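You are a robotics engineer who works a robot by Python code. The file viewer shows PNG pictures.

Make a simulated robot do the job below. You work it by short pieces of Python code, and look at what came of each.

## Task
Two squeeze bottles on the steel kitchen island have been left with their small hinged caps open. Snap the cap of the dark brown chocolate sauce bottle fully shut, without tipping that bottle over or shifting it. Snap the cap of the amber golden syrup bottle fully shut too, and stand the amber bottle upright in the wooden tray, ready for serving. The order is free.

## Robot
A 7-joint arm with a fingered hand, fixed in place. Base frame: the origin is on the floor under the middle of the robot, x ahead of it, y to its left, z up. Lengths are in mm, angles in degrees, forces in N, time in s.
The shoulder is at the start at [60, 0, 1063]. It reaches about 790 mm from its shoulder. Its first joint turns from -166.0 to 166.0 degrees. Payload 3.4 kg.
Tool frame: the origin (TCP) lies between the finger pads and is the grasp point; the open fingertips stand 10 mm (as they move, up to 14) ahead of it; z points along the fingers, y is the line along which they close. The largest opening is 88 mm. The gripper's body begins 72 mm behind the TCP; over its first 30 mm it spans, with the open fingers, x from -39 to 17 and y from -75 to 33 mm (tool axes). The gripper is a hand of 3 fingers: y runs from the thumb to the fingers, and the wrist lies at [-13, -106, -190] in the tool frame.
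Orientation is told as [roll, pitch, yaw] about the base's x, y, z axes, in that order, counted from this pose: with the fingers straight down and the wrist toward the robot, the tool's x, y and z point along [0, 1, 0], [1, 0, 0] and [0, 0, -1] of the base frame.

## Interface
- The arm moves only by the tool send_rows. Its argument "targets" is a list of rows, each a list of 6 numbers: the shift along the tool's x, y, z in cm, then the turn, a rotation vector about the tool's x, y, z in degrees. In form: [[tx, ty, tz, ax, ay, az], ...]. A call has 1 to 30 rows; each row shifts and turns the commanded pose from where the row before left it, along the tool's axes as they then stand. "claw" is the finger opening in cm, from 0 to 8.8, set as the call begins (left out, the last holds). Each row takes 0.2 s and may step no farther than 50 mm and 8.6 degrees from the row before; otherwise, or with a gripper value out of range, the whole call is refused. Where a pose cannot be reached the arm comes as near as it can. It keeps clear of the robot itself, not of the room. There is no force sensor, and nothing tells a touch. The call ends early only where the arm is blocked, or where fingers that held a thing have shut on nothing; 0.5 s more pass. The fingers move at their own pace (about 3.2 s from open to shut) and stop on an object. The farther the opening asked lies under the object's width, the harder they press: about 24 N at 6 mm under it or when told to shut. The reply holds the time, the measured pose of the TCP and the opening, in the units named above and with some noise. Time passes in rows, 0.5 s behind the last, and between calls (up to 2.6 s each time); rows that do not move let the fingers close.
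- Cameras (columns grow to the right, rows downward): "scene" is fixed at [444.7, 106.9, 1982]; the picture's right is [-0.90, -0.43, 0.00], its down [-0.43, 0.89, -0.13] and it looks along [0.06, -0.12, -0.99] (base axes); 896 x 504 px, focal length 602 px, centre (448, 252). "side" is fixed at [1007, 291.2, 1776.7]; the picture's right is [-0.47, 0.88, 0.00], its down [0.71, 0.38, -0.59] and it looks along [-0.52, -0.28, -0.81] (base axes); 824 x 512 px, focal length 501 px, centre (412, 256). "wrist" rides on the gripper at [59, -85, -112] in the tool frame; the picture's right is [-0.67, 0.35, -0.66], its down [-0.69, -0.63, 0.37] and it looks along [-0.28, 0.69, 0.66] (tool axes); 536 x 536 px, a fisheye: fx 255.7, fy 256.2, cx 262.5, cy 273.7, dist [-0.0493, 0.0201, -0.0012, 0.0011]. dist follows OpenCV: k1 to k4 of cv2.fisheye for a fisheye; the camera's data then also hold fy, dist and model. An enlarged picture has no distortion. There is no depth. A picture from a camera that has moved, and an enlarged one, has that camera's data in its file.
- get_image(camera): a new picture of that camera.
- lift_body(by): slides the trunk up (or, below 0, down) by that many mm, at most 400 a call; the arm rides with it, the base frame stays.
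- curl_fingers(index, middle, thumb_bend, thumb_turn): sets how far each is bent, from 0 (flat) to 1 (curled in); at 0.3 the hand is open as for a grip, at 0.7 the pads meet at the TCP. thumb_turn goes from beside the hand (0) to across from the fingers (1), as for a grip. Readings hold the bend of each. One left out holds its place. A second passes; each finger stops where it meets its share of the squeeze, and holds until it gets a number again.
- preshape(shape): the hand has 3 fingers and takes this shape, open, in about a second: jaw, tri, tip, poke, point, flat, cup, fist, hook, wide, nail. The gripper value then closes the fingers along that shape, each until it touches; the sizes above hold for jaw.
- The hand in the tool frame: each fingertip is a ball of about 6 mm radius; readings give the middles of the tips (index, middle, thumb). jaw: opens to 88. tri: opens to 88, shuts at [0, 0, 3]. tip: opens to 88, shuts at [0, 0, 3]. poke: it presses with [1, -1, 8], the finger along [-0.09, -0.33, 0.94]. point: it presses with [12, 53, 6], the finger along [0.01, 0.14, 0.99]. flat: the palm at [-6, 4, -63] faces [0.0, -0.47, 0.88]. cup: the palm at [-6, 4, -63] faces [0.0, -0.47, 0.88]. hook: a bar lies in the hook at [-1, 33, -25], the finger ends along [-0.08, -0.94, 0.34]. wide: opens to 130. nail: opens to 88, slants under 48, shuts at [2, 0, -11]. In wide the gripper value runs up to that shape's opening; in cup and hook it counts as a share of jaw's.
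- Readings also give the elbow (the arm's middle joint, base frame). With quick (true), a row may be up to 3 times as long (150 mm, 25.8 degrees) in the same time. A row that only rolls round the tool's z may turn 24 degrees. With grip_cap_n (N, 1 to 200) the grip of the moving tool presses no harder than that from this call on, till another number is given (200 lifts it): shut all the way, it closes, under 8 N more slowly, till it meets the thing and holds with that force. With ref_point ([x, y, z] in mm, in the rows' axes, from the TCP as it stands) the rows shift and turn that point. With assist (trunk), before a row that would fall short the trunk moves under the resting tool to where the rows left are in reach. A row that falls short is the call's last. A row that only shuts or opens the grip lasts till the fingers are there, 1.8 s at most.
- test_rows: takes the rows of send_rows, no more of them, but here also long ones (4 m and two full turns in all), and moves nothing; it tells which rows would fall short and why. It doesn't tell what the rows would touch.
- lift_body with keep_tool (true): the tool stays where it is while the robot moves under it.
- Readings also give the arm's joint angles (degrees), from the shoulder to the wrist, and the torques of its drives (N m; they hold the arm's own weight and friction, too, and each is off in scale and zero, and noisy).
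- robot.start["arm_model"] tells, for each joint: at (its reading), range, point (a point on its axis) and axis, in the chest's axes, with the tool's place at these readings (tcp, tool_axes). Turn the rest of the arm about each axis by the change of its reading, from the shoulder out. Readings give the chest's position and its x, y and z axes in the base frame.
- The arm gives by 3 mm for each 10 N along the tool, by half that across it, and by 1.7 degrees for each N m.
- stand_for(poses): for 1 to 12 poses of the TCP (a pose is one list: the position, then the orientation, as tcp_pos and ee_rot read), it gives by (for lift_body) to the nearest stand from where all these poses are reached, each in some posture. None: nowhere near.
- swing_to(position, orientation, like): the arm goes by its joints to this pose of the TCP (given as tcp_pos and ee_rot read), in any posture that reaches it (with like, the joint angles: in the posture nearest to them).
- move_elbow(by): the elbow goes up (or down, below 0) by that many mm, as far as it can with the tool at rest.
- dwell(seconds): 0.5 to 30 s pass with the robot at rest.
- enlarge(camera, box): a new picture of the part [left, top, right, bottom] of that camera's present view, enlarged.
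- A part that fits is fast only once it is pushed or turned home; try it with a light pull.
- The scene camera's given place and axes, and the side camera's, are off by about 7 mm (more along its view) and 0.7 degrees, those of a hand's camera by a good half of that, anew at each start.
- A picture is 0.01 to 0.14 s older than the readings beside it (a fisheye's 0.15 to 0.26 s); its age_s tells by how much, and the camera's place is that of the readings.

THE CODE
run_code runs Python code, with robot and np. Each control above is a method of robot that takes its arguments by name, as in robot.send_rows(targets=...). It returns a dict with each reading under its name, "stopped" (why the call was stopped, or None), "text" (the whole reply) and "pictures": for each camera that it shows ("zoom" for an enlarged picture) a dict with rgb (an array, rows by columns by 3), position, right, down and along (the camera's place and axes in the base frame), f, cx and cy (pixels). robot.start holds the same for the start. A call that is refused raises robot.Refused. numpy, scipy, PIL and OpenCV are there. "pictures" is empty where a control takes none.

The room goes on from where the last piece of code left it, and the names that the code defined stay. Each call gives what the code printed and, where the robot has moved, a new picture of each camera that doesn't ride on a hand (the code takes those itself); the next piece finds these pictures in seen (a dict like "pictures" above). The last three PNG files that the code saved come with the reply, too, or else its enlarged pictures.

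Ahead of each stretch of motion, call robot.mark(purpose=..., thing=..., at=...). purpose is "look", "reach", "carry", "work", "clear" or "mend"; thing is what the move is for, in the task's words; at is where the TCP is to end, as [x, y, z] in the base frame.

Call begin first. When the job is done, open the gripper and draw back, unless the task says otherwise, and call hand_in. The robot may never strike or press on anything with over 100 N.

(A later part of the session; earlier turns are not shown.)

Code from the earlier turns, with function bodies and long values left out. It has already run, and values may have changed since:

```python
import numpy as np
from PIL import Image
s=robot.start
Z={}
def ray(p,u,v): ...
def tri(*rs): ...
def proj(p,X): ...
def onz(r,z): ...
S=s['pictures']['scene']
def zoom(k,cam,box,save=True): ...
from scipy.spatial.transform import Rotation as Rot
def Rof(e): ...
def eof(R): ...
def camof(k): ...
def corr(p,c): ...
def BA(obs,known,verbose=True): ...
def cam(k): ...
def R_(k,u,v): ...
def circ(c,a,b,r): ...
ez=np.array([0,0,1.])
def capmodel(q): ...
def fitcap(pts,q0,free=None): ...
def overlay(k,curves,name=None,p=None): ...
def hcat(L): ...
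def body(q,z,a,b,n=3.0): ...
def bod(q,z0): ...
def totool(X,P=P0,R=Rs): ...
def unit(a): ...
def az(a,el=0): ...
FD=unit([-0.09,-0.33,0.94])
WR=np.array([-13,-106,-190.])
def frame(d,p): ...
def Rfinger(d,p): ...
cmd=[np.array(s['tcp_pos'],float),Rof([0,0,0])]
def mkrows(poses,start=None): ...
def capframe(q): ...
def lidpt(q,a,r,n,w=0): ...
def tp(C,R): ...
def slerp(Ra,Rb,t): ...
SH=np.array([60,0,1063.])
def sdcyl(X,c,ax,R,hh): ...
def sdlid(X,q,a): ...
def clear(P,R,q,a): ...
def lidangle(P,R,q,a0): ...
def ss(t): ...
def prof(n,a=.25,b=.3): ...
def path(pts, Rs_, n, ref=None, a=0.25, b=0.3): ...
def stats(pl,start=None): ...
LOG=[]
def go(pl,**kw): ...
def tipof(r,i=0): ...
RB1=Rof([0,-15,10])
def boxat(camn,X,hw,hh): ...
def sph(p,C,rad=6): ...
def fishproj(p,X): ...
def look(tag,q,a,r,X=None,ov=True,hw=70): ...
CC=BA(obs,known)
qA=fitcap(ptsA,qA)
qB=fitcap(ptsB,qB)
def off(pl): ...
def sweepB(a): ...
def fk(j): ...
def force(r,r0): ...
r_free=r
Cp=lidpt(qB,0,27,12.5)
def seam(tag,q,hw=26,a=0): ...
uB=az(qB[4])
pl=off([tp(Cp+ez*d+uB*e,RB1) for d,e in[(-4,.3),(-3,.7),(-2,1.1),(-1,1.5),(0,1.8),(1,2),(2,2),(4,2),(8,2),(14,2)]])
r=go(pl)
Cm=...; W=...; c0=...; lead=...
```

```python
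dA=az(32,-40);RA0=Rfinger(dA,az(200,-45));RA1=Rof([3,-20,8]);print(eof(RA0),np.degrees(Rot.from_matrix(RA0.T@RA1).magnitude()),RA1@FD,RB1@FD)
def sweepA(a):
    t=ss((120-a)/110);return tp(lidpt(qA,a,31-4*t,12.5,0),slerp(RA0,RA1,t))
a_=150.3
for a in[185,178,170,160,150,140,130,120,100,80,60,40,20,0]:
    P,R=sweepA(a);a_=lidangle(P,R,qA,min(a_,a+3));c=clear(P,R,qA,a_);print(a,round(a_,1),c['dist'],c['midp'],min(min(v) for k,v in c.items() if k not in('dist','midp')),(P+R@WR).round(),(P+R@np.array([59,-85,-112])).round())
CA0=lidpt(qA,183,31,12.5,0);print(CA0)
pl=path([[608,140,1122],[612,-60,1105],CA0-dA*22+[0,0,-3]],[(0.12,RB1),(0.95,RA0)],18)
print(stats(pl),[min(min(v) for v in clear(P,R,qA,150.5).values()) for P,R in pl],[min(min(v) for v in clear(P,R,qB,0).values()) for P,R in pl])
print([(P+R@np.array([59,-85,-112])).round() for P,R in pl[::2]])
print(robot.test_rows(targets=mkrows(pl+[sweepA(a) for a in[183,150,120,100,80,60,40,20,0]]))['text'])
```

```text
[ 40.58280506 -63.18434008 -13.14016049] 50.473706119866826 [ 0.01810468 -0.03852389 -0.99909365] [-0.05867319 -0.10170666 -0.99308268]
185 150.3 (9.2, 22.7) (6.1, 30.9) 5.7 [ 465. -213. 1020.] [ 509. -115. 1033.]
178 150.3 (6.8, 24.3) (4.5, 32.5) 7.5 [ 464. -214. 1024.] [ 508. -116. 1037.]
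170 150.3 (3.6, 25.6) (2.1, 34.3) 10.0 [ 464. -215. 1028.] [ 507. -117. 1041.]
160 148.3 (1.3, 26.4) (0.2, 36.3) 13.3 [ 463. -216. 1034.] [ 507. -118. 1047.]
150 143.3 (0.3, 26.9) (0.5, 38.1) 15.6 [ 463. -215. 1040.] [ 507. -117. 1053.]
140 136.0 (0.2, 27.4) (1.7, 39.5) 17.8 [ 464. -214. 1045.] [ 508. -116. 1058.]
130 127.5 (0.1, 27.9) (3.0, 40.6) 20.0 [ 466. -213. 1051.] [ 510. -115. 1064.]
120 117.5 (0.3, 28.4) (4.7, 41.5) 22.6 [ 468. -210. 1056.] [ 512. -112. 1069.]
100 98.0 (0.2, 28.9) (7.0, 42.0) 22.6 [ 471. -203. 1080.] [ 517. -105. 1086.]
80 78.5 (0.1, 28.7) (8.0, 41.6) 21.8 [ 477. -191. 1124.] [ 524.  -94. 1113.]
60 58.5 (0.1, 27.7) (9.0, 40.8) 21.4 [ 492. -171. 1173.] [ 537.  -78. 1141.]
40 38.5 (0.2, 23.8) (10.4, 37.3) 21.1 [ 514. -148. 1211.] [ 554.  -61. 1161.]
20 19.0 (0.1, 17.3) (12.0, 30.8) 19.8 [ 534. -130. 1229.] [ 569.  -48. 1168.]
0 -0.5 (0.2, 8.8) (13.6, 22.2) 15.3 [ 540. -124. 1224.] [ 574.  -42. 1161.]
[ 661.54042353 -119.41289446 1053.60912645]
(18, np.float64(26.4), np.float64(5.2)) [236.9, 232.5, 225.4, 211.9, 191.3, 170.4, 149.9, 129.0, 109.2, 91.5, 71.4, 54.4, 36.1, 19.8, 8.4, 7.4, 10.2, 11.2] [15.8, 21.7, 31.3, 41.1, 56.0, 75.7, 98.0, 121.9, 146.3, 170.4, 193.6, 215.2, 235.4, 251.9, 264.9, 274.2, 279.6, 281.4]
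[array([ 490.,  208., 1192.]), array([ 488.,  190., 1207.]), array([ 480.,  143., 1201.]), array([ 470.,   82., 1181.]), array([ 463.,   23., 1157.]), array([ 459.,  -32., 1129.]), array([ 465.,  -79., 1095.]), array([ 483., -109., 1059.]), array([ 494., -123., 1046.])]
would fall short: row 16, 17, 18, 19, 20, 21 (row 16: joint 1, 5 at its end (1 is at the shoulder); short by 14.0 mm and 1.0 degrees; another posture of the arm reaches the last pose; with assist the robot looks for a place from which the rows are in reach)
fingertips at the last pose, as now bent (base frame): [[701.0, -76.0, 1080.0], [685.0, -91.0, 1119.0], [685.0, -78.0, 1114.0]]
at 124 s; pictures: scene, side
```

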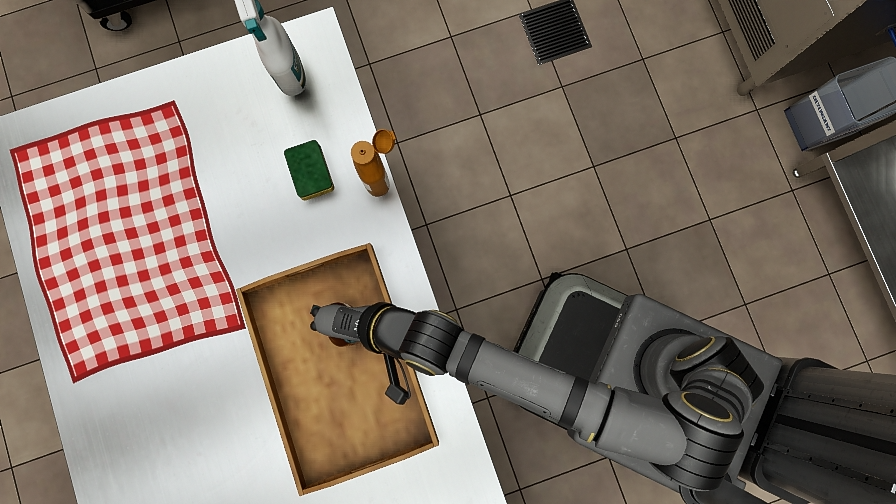

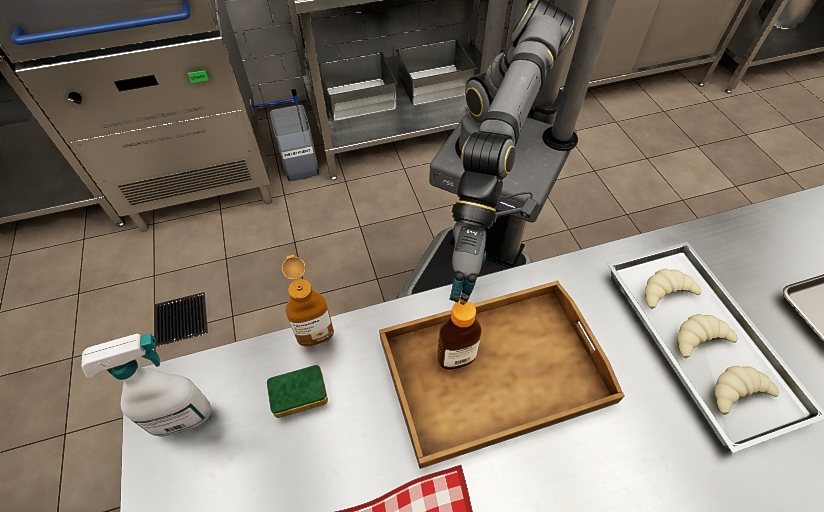

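```python
RG=Rof([-60,0,48]);PG=np.array([qA[0],qA[1],990.])
for azd,el,pa,pe,e1 in[(32,-40,175,-30,[3,-20,0]),(32,-40,160,-15,[3,-20,-10]),(25,-40,150,-10,[3,-20,-15]),(40,-42,165,-10,[3,-20,-10])]:
    dA=az(azd,el);RA0=Rfinger(dA,az(pa,pe));RA1=Rof(e1)
    pl=path([[608,140,1122],[606,-60,1105],CA0-dA*22+[-3,-3,-3]],[(0.12,RB1),(0.95,RA0)],14)
    rest=[sweepA(a) for a in[183,150,120,90,70,50,30,0]]+[(sweepA(0)[0]+[0,0,25],RA1),(PG-RG[:,2]*85+[0,0,20],RG),(PG,RG),(PG+[0,0,65],RG),(np.array([550,110,1055.]),RG),(np.array([532,276,1055.]),RG),(np.array([532,276,997.]),RG)]
    print(azd,el,pa,pe,eof(RA0).round(),robot.test_rows(targets=mkrows(pl+rest))['text'].split('\n')[0])
```

```text
32 -40 175 -30 [ 57. -47. -42.] would fall short: row 15 (row 15: joint 1, 5 at its end (1 is at the shoulder); short by 22.0 mm and 0.0 degrees; another posture of the arm reaches the last pose; with assist the robot looks for a place from which the rows are in reach)
32 -40 160 -15 [ 60. -32. -57.] would fall short: row 11, 12, 13, 14, 15, 16, 17 (row 11: joint 5 at its end (1 is at the shoulder); short by 6.0 mm and 1.0 degrees; another posture of the arm reaches the last pose; with assist the robot looks for a place from which the rows are in reach)
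25 -40 150 -10 [ 60. -28. -68.] would fall short: row 15 (row 15: joint 2, 5 at its end (1 is at the shoulder); short by 25.0 mm and 1.0 degrees; another posture of the arm reaches the last pose; with assist the robot looks for a place from which the rows are in reach)
40 -42 165 -10 [ 57. -28. -51.] every row is in reach
at 130 s; pictures: scene, side
```

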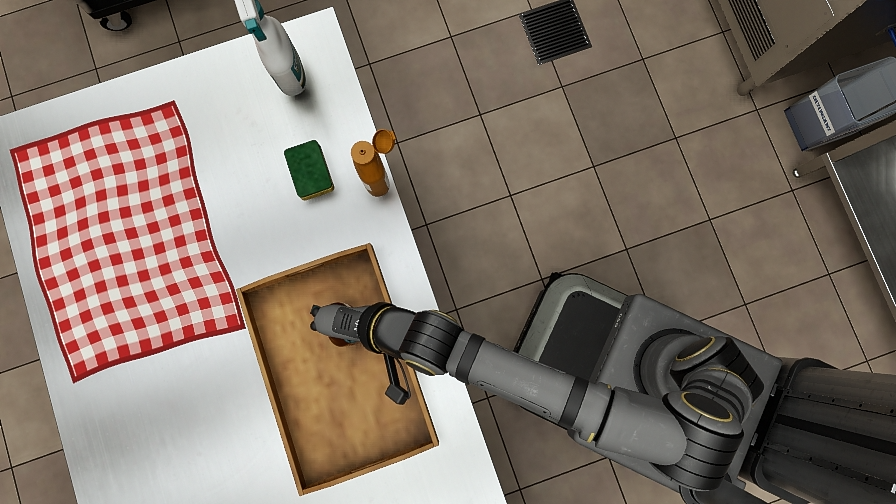

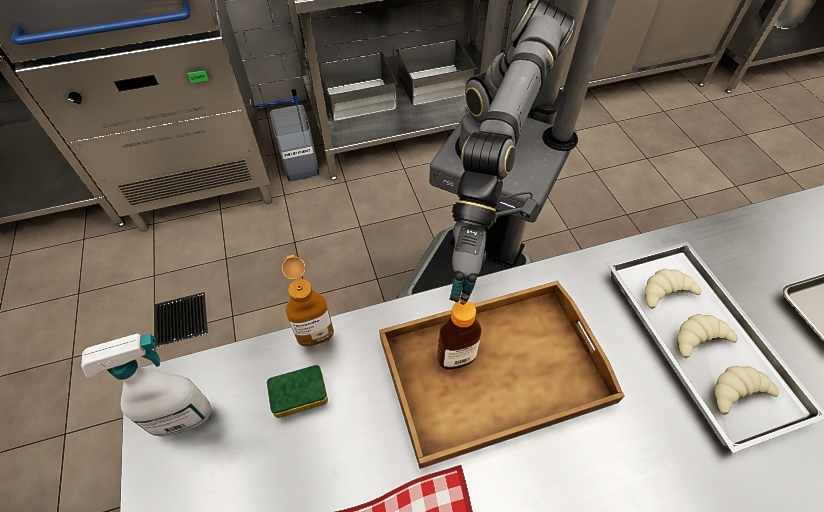

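```python
am=s['arm_model'];RNG=np.array(am['range'])
def fk2(j):
    pts=np.array(am['point'],float);ax=np.array(am['axis'],float);T=np.array(am['tcp'],float);R=np.array(am['tool_axes']).T
    for i in range(7):
        Ri=Rot.from_rotvec(ax[i]*np.radians(j[i]-am['at'][i])).as_matrix()
        pts[i+1:]=(pts[i+1:]-pts[i])@Ri.T+pts[i];ax[i+1:]=ax[i+1:]@Ri.T;T=Ri@(T-pts[i])+pts[i];R=Ri@R
    c=np.array([-0.5,0,1062.6]);return pts+c,ax,T+c,R
def track(j,poses,sub=4):
    j=np.array(j,float);out=[];Pp,Rp=fk2(j)[2:]
    for P,R in poses:
        for t in np.arange(1,sub+1)/sub:
            Pt=Pp+(P-Pp)*t;Rt=slerp(Rp,R,t)
            for it in range(3):
                pts,ax,T,Rc=fk2(j);Jm=np.vstack([np.cross(ax,T-pts).T/300,ax.T]);e=np.r_[(Pt-T)/300,Rot.from_matrix(Rt@Rc.T).as_rotvec()]
                j+=np.degrees(Jm.T@np.linalg.solve(Jm@Jm.T+1e-4*np.eye(6),e))
        Pp,Rp=P,R;out.append(j.copy())
    return np.array(out)
j0=LOG[-1]['joint angles']
for azd,el,pa,pe in[(32,-40,175,-30),(40,-42,165,-10),(48,-42,160,5),(60,-42,175,0),(70,-40,185,-10),(48,-42,150,20),(-10,-30,190,-20),(0,-35,230,-30)]:
    dA=az(azd,el);RA0=Rfinger(dA,az(pa,pe));RA1=Rof([3,-20,0])
    pl=path([[608,140,1122],[606,-60,1105],CA0-dA*22+[-3,-3,-3]],[(0.12,RB1),(0.95,RA0)],14)
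    Jj=track(j0,pl+[sweepA(a) for a in[183,150,120,90,70,50,30,0]],2)
    P,R=sweepA(150);lead=150-lidangle(P,R,qA,150)
    m=min(min(v[0] for k,v in clear(*sweepA(a),qA,min(a,150)).items() if k not in('dist','midp')) for a in[180,170,150,130,100])
    print(azd,el,pa,pe,eof(RA0).round(),'lead',lead,'clr',m,min(v[0] for v in clear(*sweepA(180),qA,150).values()),'\n  at',Jj[14].round(),'end',Jj[-1].round(),'min j6',Jj[:,5].min().round(),'travel',abs(np.diff(Jj,axis=0)).sum().round())
```

```text
32 -40 175 -30 [ 57. -47. -42.] lead 6.5 clr 9.9 5.0 
  at [ 177.  -41.  150.  102.  162.   66. -114.] end [167. -40. 138.  68.  70.  35. -52.] min j6 12.0 travel 788.0
40 -42 165 -10 [ 57. -28. -51.] lead 6.5 clr 10.0 4.8 
  at [ 167.  -34.  144.  106.  164.   43. -101.] end [170. -39. 143.  68.  66.  33. -50.] min j6 10.0 travel 722.0
48 -42 160 5 [ 55. -13. -57.] lead 6.0 clr 8.5 5.4 
  at [161. -31. 138. 102. 151.  23. -78.] end [173. -37. 150.  68.  60.  31. -48.] min j6 10.0 travel 642.0
60 -42 175 0 [ 56. -17. -41.] lead 6.5 clr 9.4 4.8 
  at [172. -35. 142.  98. 132.  43. -70.] end [163. -42. 132.  68.  75.  38. -53.] min j6 20.0 travel 499.0
70 -40 185 -10 [ 59. -22. -27.] lead 7.0 clr 9.4 4.8 
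  at [183. -42. 146.  88. 125.  60. -69.] end [162. -43. 129.  68.  78.  39. -53.] min j6 24.0 travel 525.0
48 -42 150 20 [ 50.   0. -69.] lead 5.0 clr 2.0 2.0 
  at [150. -34. 128.  95.  71.   9.  18.] end [172. -38. 148.  68.  62.  32. -49.] min j6 9.0 travel 484.0
-10 -30 190 -20 [-38. -75.  39.] lead 10.5 clr 3.4 3.4 
  at [ 190.  -45.  167.   99.  161.   84. -169.] end [181. -35. 163.  68.  48.  28. -43.] min j6 3.0 travel 1067.0
0 -35 230 -30 [-48. -58.  68.] lead 8.5 clr -0.5 -0.5 
  at [ 191.  -51.  153.   83.  136.   87. -154.] end [166. -40. 138.  68.  70.  35. -52.] min j6 13.0 travel 894.0
at 130 s; pictures: none, as the robot has not moved
```

```python
dA=az(60,-42);RA0=Rfinger(dA,az(168,10));RA1=Rof([4,-20,-8]);print(eof(RA0),np.degrees(Rot.from_matrix(RA0.T@RA1).magnitude()))
CA0=lidpt(qA,182,32,12.5,0)
pl=path([[608,140,1122],[603,-70,1105],CA0-dA*28+[-4,-1,-2]],[(0.12,RB1),(0.95,RA0)],18)
print(stats(pl),[min(min(v) for v in clear(P,R,qA,150.5).values()) for P,R in pl])
print(track(j0,pl+[sweepA(a) for a in[182,150,120,90,60,30,0]],2)[::3].round())
a_=150.3
for a in[182,170,160,150,140,130,120,100,80,60,40,20,0]:
    P,R=sweepA(a);a_=lidangle(P,R,qA,min(a_,a+3));c=clear(P,R,qA,a_);print(a,round(a_,1),c['dist'],c['midp'],min(min(v) for k,v in c.items() if k not in('dist','midp')))
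print(robot.test_rows(targets=mkrows(pl+[sweepA(a) for a in[182,150,120,100,80,60,40,20,0]]))['text'])
```

```text
[ 53.63689888  -7.93592998 -48.82636368] 56.40747948427931
(18, np.float64(27.4), np.float64(6.4)) [236.8, 232.3, 224.8, 209.9, 185.5, 161.1, 137.8, 117.0, 95.1, 74.6, 59.6, 50.3, 40.5, 24.8, 13.0, 12.6, 14.3, 15.0]
[[121. -26. 125.  85.  33.  28. -14.]
 [123. -22. 125.  87.  34.  30. -18.]
 [133. -13. 128.  99.  47.  20. -24.]
 [149. -10. 135. 106.  78.  19. -44.]
 [159. -15. 135. 107. 104.  25. -53.]
 [166. -27. 136. 101. 115.  29. -49.]
 [165. -32. 138.  97. 122.  29. -51.]
 [165. -30. 138.  89.  97.  25. -37.]
 [160. -41. 131.  71.  67.  31. -41.]]
182 150.3 (8.3, 23.7) (5.5, 31.7) 8.4
170 150.3 (3.7, 25.9) (2.2, 34.4) 8.7
160 148.8 (1.2, 26.6) (0.0, 36.4) 8.8
150 143.8 (0.2, 27.0) (0.5, 38.1) 9.5
140 136.5 (0.2, 27.4) (1.6, 39.5) 10.7
130 128.5 (0.1, 27.8) (2.8, 40.7) 12.1
120 118.5 (0.2, 28.2) (4.4, 41.5) 14.1
100 98.5 (0.2, 28.6) (6.7, 41.9) 16.9
80 78.5 (0.2, 28.4) (7.9, 41.5) 18.4
60 58.5 (0.2, 27.5) (8.9, 40.8) 19.4
40 39.0 (0.0, 23.8) (10.0, 37.4) 19.5
20 19.0 (0.2, 17.3) (12.1, 30.8) 18.6
0 -0.5 (0.2, 8.8) (13.6, 22.2) 15.6
every row is in reach
fingertips at the last pose, as now bent (base frame): [[701.0, -76.0, 1080.0], [683.0, -87.0, 1118.0], [686.0, -74.0, 1114.0]]
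at 134 s; pictures: scene, side
```

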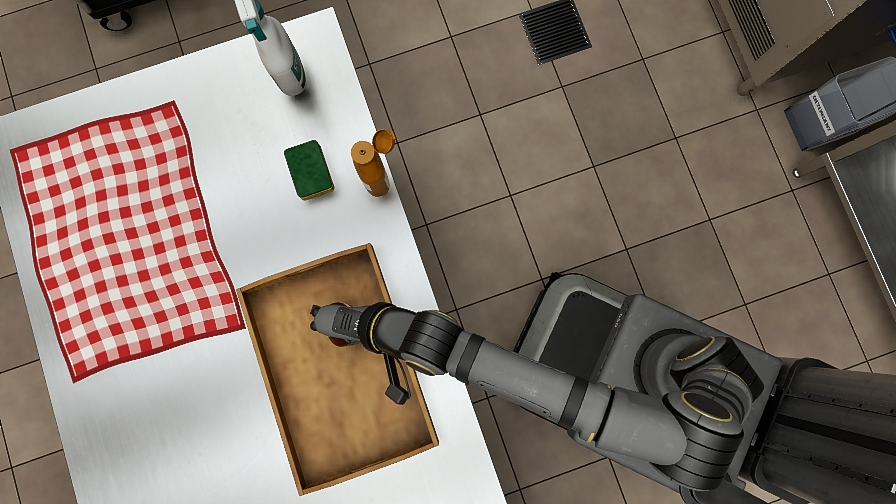

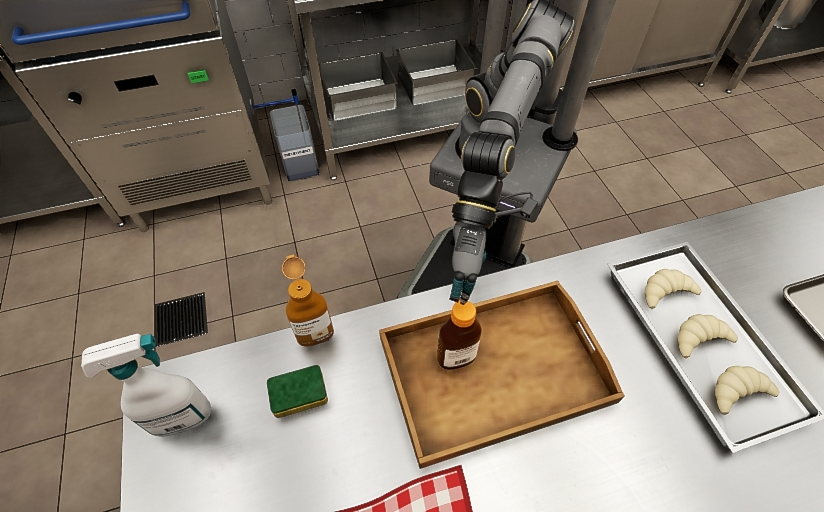

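```python
pl=path([[608,140,1122],[600,-80,1100],CA0-dA*28+[-6,-3,-3]],[(0.12,RB1),(0.95,RA0)],19)
print(stats(pl),min(min(min(v) for v in clear(P,R,qA,150.5).values()) for P,R in pl))
robot.mark(purpose='reach',thing='cap of the amber golden syrup bottle',at=[float(x) for x in tp(CA0,RA0)[0].round()])
r=go(pl)
look('a3',qA,150.3,r,X=[670,-110,1068])
```

```text
(19, np.float64(26.4), np.float64(6.1)) 16.5
t: 138.8
tcp_pos: [643.5, -145.8, 1068.9]
ee_rot: [53.6, -7.8, -48.9]
opening: 0.3
shape: poke
bend: [0.71, 0.93, 1.0, 1.0]
fingertips: [[1.3, 0.2, 3.4], [-8.0, -2.4, -39.7], [4.7, -3.5, -33.7]]
joint angles: [153.6, -40.5, 115.0, 98.3, 120.0, 41.3, -38.7]
joint torques: [-0.37, 8.52, -3.23, -4.6, 0.4, 0.27, 0.01]
elbow: [233.1, 51.5, 1252.2]
joints allow a turn about the tool's z of: [70.0, -50.0]
trunk travel left (down, up): [-536.0, 54.0]
chest position: [0.4, 0.2, 1062.2]
chest axes: [[1.0, 0.0, 0.0], [0.0, 1.0, -0.0004], [0.0, 0.0004, 1.0]]
stopped None | meas-cmd [ 1.3 -2.6 -1.4] [ 0.1  0.1 -0.1]
at 142 s; pictures: scene, side, sc_v.png, sd_v.png, w_v.png
```

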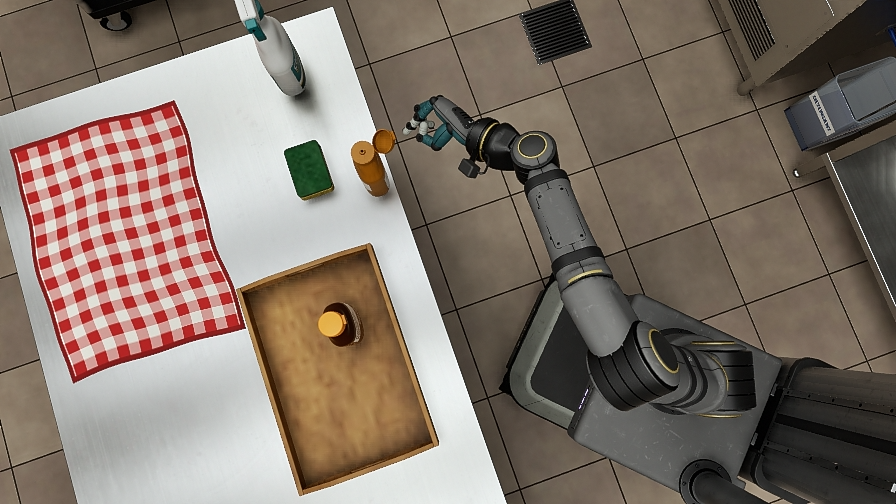

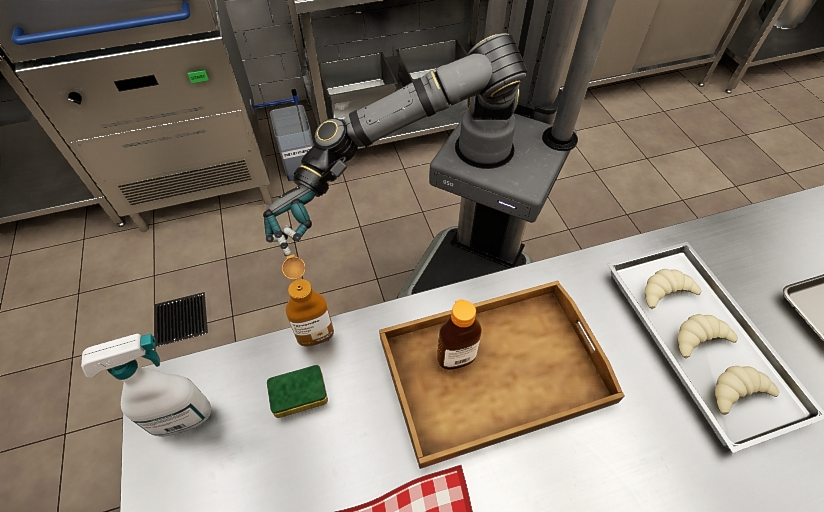

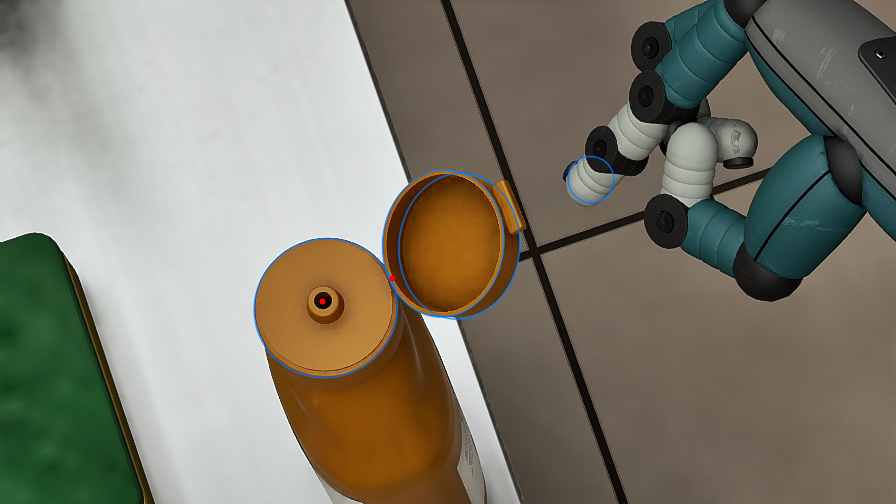

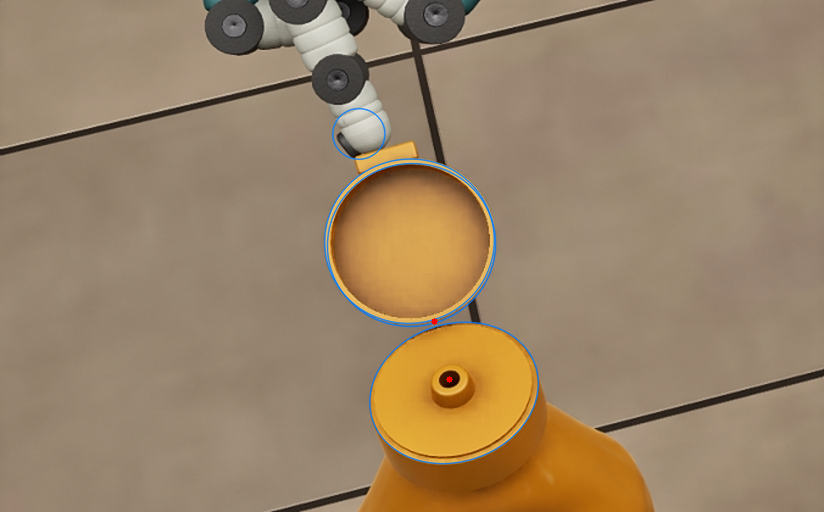

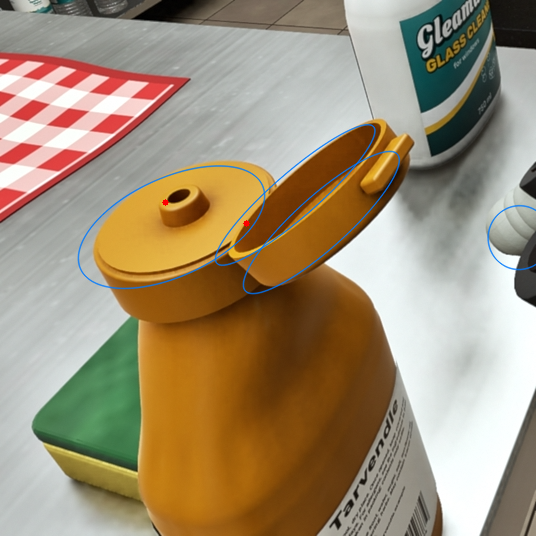

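```python
TIP=np.array([1.3,0.2,3.3])
X,e=tri(R_('sc_a3',588,182),R_('sd_a3',363,131));print(X,e,tipof(r).round(1),(X-cmd[0]-cmd[1]@TIP).round(1))
OFF=np.array([1.5,-1.2,-0.8])
def sweepA(a):
    t=ss((115-a)/105);return tp(lidpt(qA,a,31.5-3.5*t,12.5,0),slerp(RA0,RA1,t))
pl=path([CA0-dA*10+[-2,-2,-2]-OFF,CA0-OFF],[(1,RA0)],6,a=.3,b=.45)
print(stats(pl),[min(min(v) for v in clear(P+OFF,R,qA,150.3).values()) for P,R in pl])
pl+=off([sweepA(a) for a in [176,170,165,160,155,150,145,140,135,130,125,120,115,110]])
robot.mark(purpose='work',thing='cap of the amber golden syrup bottle',at=[float(x) for x in sweepA(0)[0].round()])
r=go(pl)
def nozzle(tag,q):
    X=np.array([q[0],q[1],q[2]+q[9]]);zoom('sd_'+tag,'side',boxat('side',X,56,35),False);p=cam('sd_'+tag);u,v=proj(p,X)
    g=p['rgb'].astype(int).sum(2);yy,xx=np.mgrid[:g.shape[0],:g.shape[1]];m=(g<130)&(np.hypot(xx-u,yy-v)<55)
    return np.hypot(xx[m].mean()-u,yy[m].mean()-v)*np.linalg.norm(X-p['position'])/p['f'] if m.sum()>30 else 99
d=nozzle('a4',qA);print('nozzle moved',d)
if d<1.5:
    pl=off([sweepA(a) for a in np.arange(106,17,-4)]);print(stats(pl));r=go(pl);aa=18
else: aa=110
look('a5',qA,aa,r,X=[qA[0],qA[1],qA[2]+5])
```

```text
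[ 646.2 -142.2 1069.8] [0.1, 0.1] [ 646.4 -143.7 1068. ] [ 1.2 -1.   0.4]
(6, np.float64(7.9), np.float64(0.0)) [17.5, 15.3, 11.7, 8.3, 6.8, 6.3]
t: 147.5
tcp_pos: [663.4, -115.9, 1093.3]
ee_rot: [53.6, -7.9, -48.9]
opening: 0.3
shape: poke
bend: [0.71, 0.93, 1.0, 1.0]
fingertips: [[1.3, 0.2, 3.4], [-8.0, -2.4, -39.7], [4.7, -3.5, -33.7]]
joint angles: [150.0, -40.0, 114.2, 93.9, 114.5, 36.6, -30.6]
joint torques: [-1.02, 9.25, -3.41, -4.81, 0.3, -0.01, 0.03]
elbow: [229.3, 63.4, 1253.7]
joints allow a turn about the tool's z of: [10.0, -60.0]
trunk travel left (down, up): [-536.0, 54.0]
chest position: [0.3, 0.3, 1062.2]
chest axes: [[1.0, 0.0, 0.0001], [0.0, 1.0, -0.0005], [-0.0001, 0.0005, 1.0]]
stopped None | meas-cmd [ 0.9 -1.5 -1.4] [ 0.3 -0.  -0.3]
nozzle moved 0.45804493039362776
(23, np.float64(2.4), np.float64(3.2))
t: 153.7
tcp_pos: [695.0, -79.7, 1092.4]
ee_rot: [4.7, -20.4, -8.6]
opening: 0.3
shape: poke
bend: [0.71, 0.93, 1.0, 1.0]
fingertips: [[1.3, 0.2, 3.4], [-8.0, -2.4, -39.7], [4.7, -3.5, -33.7]]
joint angles: [151.2, -51.0, 108.5, 70.9, 87.2, 42.6, -44.0]
joint torques: [-0.22, 10.64, -3.93, -3.95, 0.2, -0.25, -0.03]
elbow: [261.6, 71.4, 1217.1]
joints allow a turn about the tool's z of: [70.0, -30.0]
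trunk travel left (down, up): [-536.0, 54.0]
chest position: [0.5, 0.4, 1062.3]
chest axes: [[1.0, 0.0, -0.0001], [0.0, 1.0, -0.0006], [0.0001, 0.0006, 1.0]]
stopped None | meas-cmd [1.  0.4 0.4] [-0.2 -0.3  0.1]
at 157 s; pictures: scene, side, sc_v.png, sd_v.png, w_v.png
```

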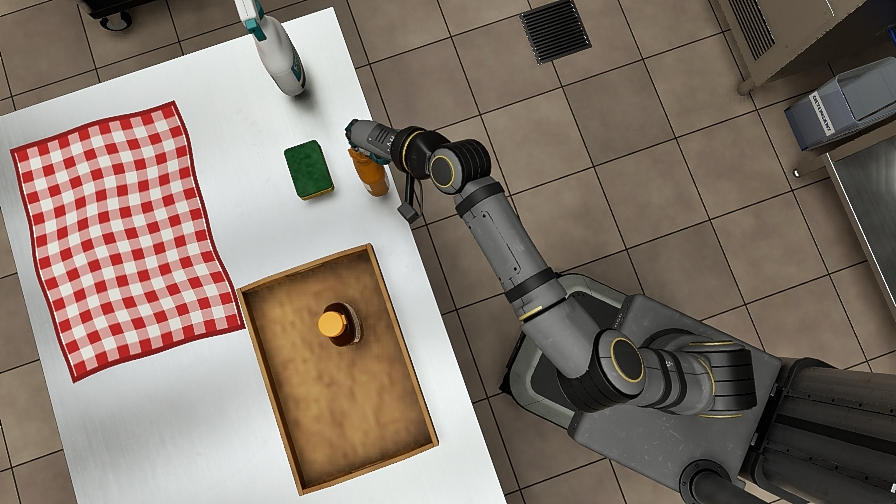

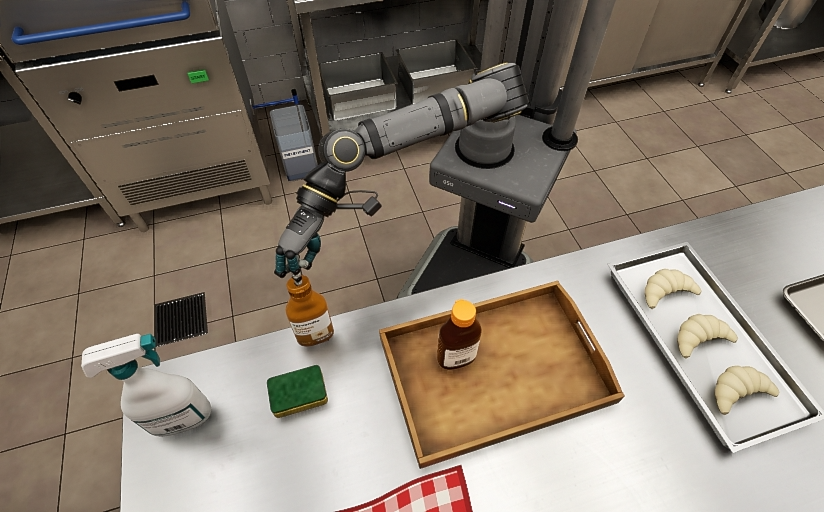

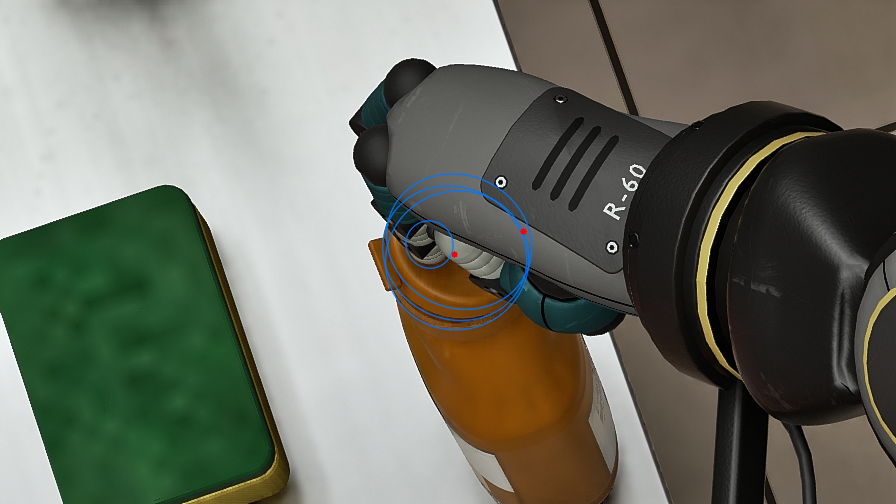

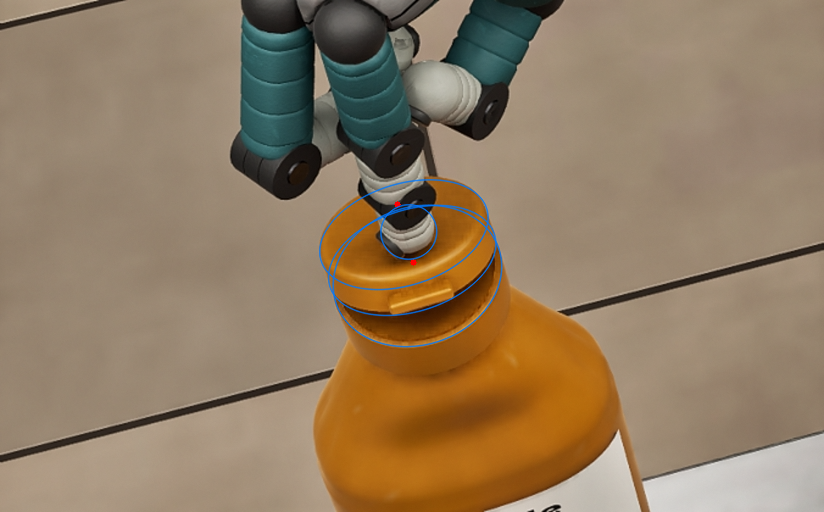

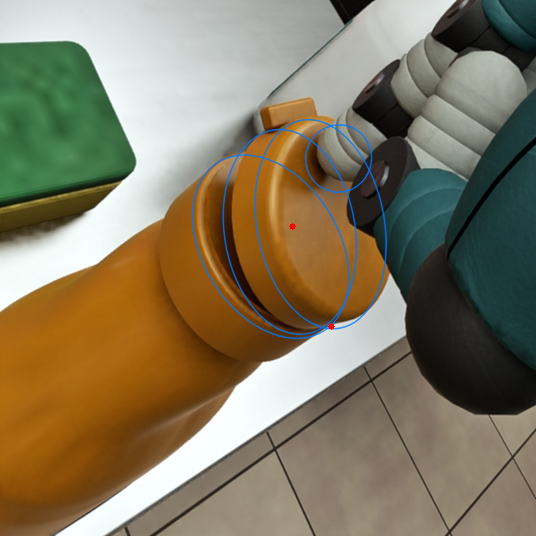

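```python
r_free=r;OFF=np.array([1.3,0.4,0.4])
Cp=lidpt(qA,0,27,12.5);print(Cp,tipof(r))
pl=off([tp(lidpt(qA,a,27+a/18,12.5),RA1) for a in[14,10,7,4,2,0]]+[tp(Cp-ez*d,RA1) for d in[1.1,2.2,3.3,4.4,5.5]])
robot.mark(purpose='work',thing='cap of the amber golden syrup bottle',at=[float(x) for x in tp(Cp,RA1)[0].round()])
r=go(pl);print(tipof(r).round(1),force(r,r_free));dep=5.5
if tipof(r)[2]>Cp[2]+0.7 and np.linalg.norm(np.array(r['fingertips'][0])-TIP)<3:
    r=go(off([tp(Cp-ez*d,RA1) for d in[7,8.5]]));print(tipof(r).round(1),force(r,r_free));dep=8.5
pl=off([tp(Cp+ez*d,RA1) for d in list(np.arange(-dep+1.5,1.1,1.5))+[3,7,13,20]])
robot.mark(purpose='clear',thing='cap of the amber golden syrup bottle',at=[float(x) for x in pl[-1][0].round()])
r=go(pl)
look('a6',qA,0,r,X=[qA[0],qA[1],qA[2]+3],ov=False,hw=50)
seam('s3',qA,36)
```

```text
[ 699.84604587  -76.79424437 1080.21441028] [ 696.55191699  -78.34258465 1089.39351082]
t: 160.4
tcp_pos: [698.4, -79.5, 1081.0]
ee_rot: [4.2, -20.3, -7.8]
opening: 0.3
shape: poke
bend: [0.7, 0.93, 1.0, 1.0]
fingertips: [[2.5, 0.4, 3.6], [-8.0, -2.4, -39.7], [4.7, -3.5, -33.7]]
joint angles: [151.4, -51.8, 109.5, 71.3, 88.6, 41.4, -46.0]
joint torques: [-0.14, 7.09, -1.69, -1.98, -0.32, 0.3, -0.13]
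elbow: [258.4, 75.2, 1215.8]
joints allow a turn about the tool's z of: [70.0, -30.0]
trunk travel left (down, up): [-536.0, 54.0]
chest position: [-0.2, 0.5, 1062.4]
chest axes: [[1.0, 0.0, 0.0006], [0.0, 1.0, -0.0007], [-0.0006, 0.0007, 1.0]]
stopped None | meas-cmd [ 1.3 -1.   3.7] [ 0.1 -0.3  0.3]
[ 700.3  -77.  1077.9] [ 1.2 -0.1 -7. ]
t: 163.0
tcp_pos: [698.2, -79.5, 1101.4]
ee_rot: [4.0, -20.0, -7.8]
opening: 0.3
shape: poke
bend: [0.71, 0.93, 1.0, 1.0]
fingertips: [[2.2, -0.1, 3.1], [-8.0, -2.4, -39.7], [4.7, -3.5, -33.7]]
joint angles: [152.2, -51.5, 107.6, 67.7, 85.5, 44.2, -41.6]
joint torques: [-0.29, 11.11, -3.93, -3.97, 0.23, -0.29, 0.05]
elbow: [261.0, 70.6, 1219.3]
joints allow a turn about the tool's z of: [60.0, -30.0]
trunk travel left (down, up): [-536.0, 54.0]
chest position: [0.5, 0.4, 1062.3]
chest axes: [[1.0, 0.0, -0.0001], [0.0, 1.0, -0.0006], [0.0001, 0.0006, 1.0]]
stopped None | meas-cmd [ 1.1 -1.  -1.4] [-0.  -0.   0.2]
at 168 s; pictures: scene, side, sd_v.png, w_v.png, seam.png
```

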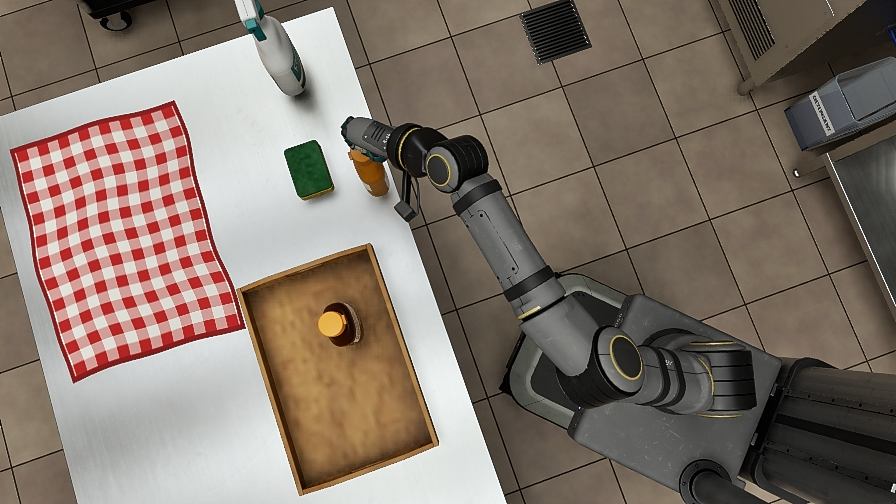

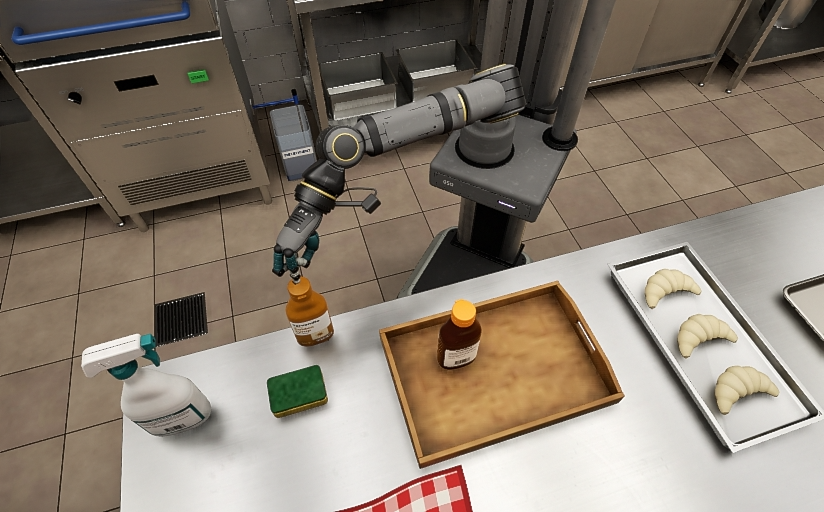

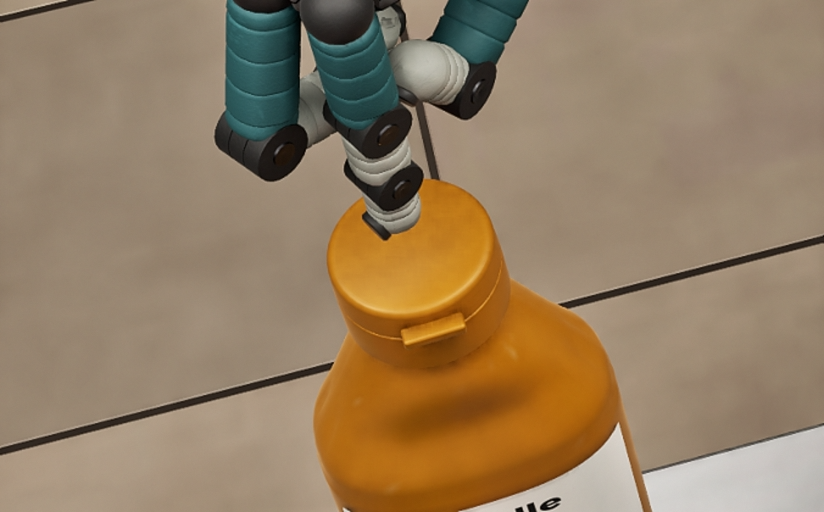

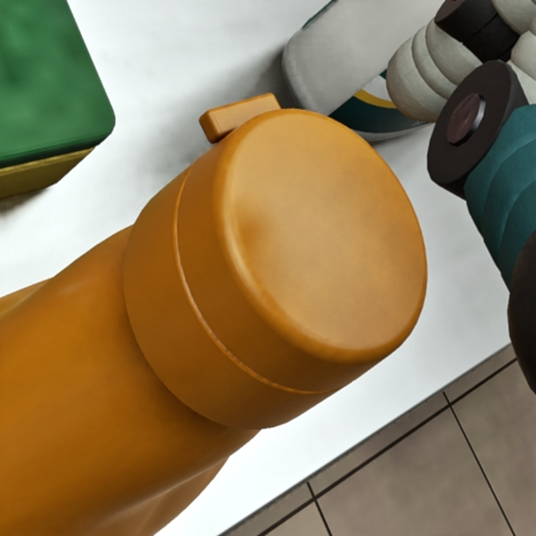

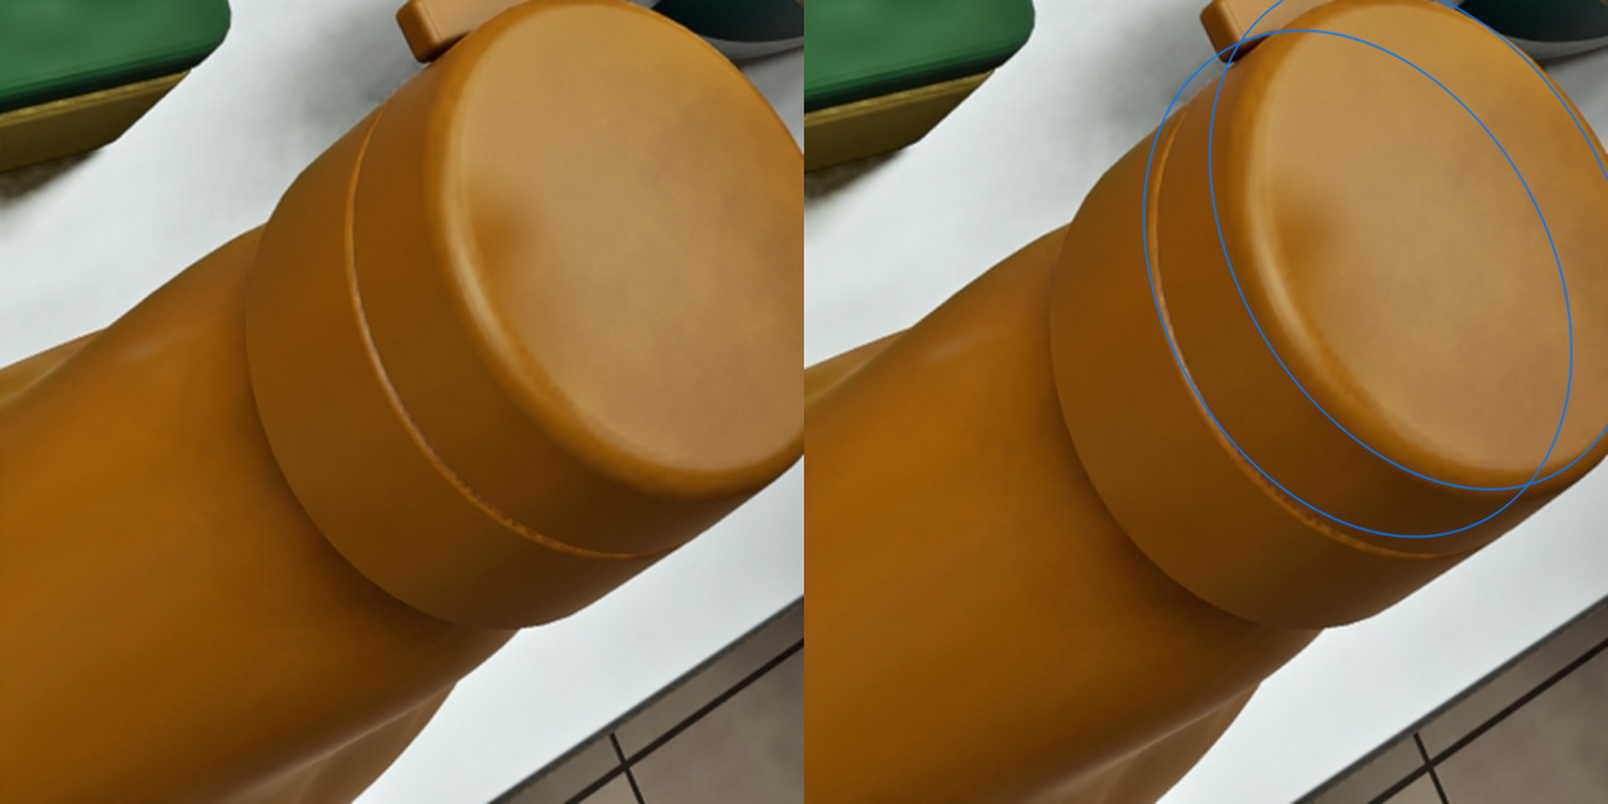

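```python
A=lambda *a:np.array(a,float)
jawcaps=[(A(9.7,24.6,-68),A(7,38,-31),8.5),(A(7,38,-31),A(5.6,49.4,2.7),7),(A(-8,27,-68),A(-7,55,-37),9),(A(-7,55,-37),A(-8,56,-11),8),(A(-8,56,-11),A(-8.7,50,3),6.5),
 (A(0,-50,1.5),A(2,-45,-16),8),(A(2,-45,-16),A(0,-42,-46),10),(A(0,-42,-46),A(0,-28,-78),14),(A(8,20,-72),A(3,-60,-115),13),(A(-12,20,-72),A(-25,-60,-115),13),(A(-10,-65,-125),A(-13,-106,-190),40),(A(59,-85,-112),A(66,-100,-126),22)]
def sdbottle(X,q):
    z0=q[2]-165.3;u=az(q[4]);v=np.cross(ez,u);d=X-[q[0],q[1],z0];h=d[:,2]
    hw=np.interp(h,[0,108,150,174],[35.5,35.5,19,19]);ht=np.interp(h,[0,108,150,174],[21.5,21.5,19,23])
    L=np.stack([abs(d@v)-hw+12,abs(d@u)-ht+12],1);d2=np.linalg.norm(np.maximum(L,0),axis=1)+np.minimum(L.max(1),0)-12
    dz=abs(h-87)-87
    return np.hypot(np.maximum(d2,0),np.maximum(dz,0))+np.minimum(np.maximum(d2,dz),0)
def jclear(P,R,q): return round(float(min(sdbottle(P+np.linspace(a,b,12)@R.T,q).min()-rad for a,b,rad in jawcaps)),1)
RG=Rof([-58,0,48]);PG=np.array([qA[0],qA[1],984.])-RG[:,2]*4
print(PG,jclear(cmd[0],cmd[1],qA))
pl=path([[672,-58,1102],PG-RG[:,2]*62+[0,0,22],PG-RG[:,2]*30+[0,0,3],PG],[(0.6,RG),(1,RG)],24,ref=[0,0,0],a=.15,b=.35)
print(stats(pl),[jclear(P,R,qA) for P,R in pl],min(jclear(P,R,qB) for P,R in pl))
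Tc=np.mean([[649.3,36.4],[812.7,200],[390.5,296.3],[553.2,459.6]],0);ta=az(45);tb=az(135)
def tray(a,b,z): return np.r_[Tc,z]+a*ta+b*tb
for q in(qA,qB): print((np.r_[q[:2]-Tc,0]@ta).round(),(np.r_[q[:2]-Tc,0]@tb).round())
print('table edge a',[(np.r_[onz(ray(corr(S,CC[0]),*p),900.5)[:2]-Tc,0]@np.c_[ta,tb]).round() for p in[(398,188),(450,338),(507,500)]])
print('handle top',tri(R_('sc_t2',625,282),R_('sd_t2',352,110)))
rest=[(PG+[0,0,70],RG),(tray(-140,-60,1058),RG),(tray(-35,65,1040),RG),(tray(-35,65,993),RG),(tray(-35,65,993)-RG[:,2]*90+[0,0,60],RG)]
print(track(LOG[-1]['joint angles'],pl+rest,3)[[0,6,12,18,23,24,25,26,27,28]].round())
print(robot.test_rows(targets=mkrows(pl+rest))['text'])
```

```text
[692.04582788 -80.39817915 986.11967706] 16.1
(24, np.float64(12.2), np.float64(7.0)) [17.3, 20.8, 26.6, 33.7, 38.5, 37.6, 33.7, 27.9, 25.0, 28.1, 34.6, 38.6, 35.8, 30.2, 24.7, 21.1, 17.8, 15.4, 14.1, 13.2, 11.5, 10.4, 9.9, 9.7] 128.0
-168.0 -300.0
-40.0 -60.0
table edge a [array([-202., -269.]), array([-201.,   21.]), array([-202.,  314.])]
handle top (array([425.4, 331.3, 952. ]), [0.4, 0.4])
[[ 151.  -51.  107.   69.   85.   43.  -43.]
 [ 135.  -43.  106.   87.   91.   32.  -90.]
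 [ 129.  -50.  106.  101.  124.   35. -157.]
 [ 139.  -58.  111.   94.  131.   37. -159.]
 [ 142.  -60.  112.   91.  132.   38. -159.]
 [ 141.  -52.  109.   87.  115.   37. -147.]
 [  79.  -37.   89.  121.  121.    9. -153.]
 [  87.  -36.  120.  101.  127.  -20. -152.]
 [  85.  -47.  117.  103.  127.  -13. -142.]
 [  79.  -28.  124.   94.  131.  -37. -160.]]
every row is in reach
fingertips at the last pose, as now bent (base frame): [[476.0, 319.0, 1098.0], [451.0, 337.0, 1129.0], [449.0, 339.0, 1115.0]]
at 172 s; pictures: scene, side
```

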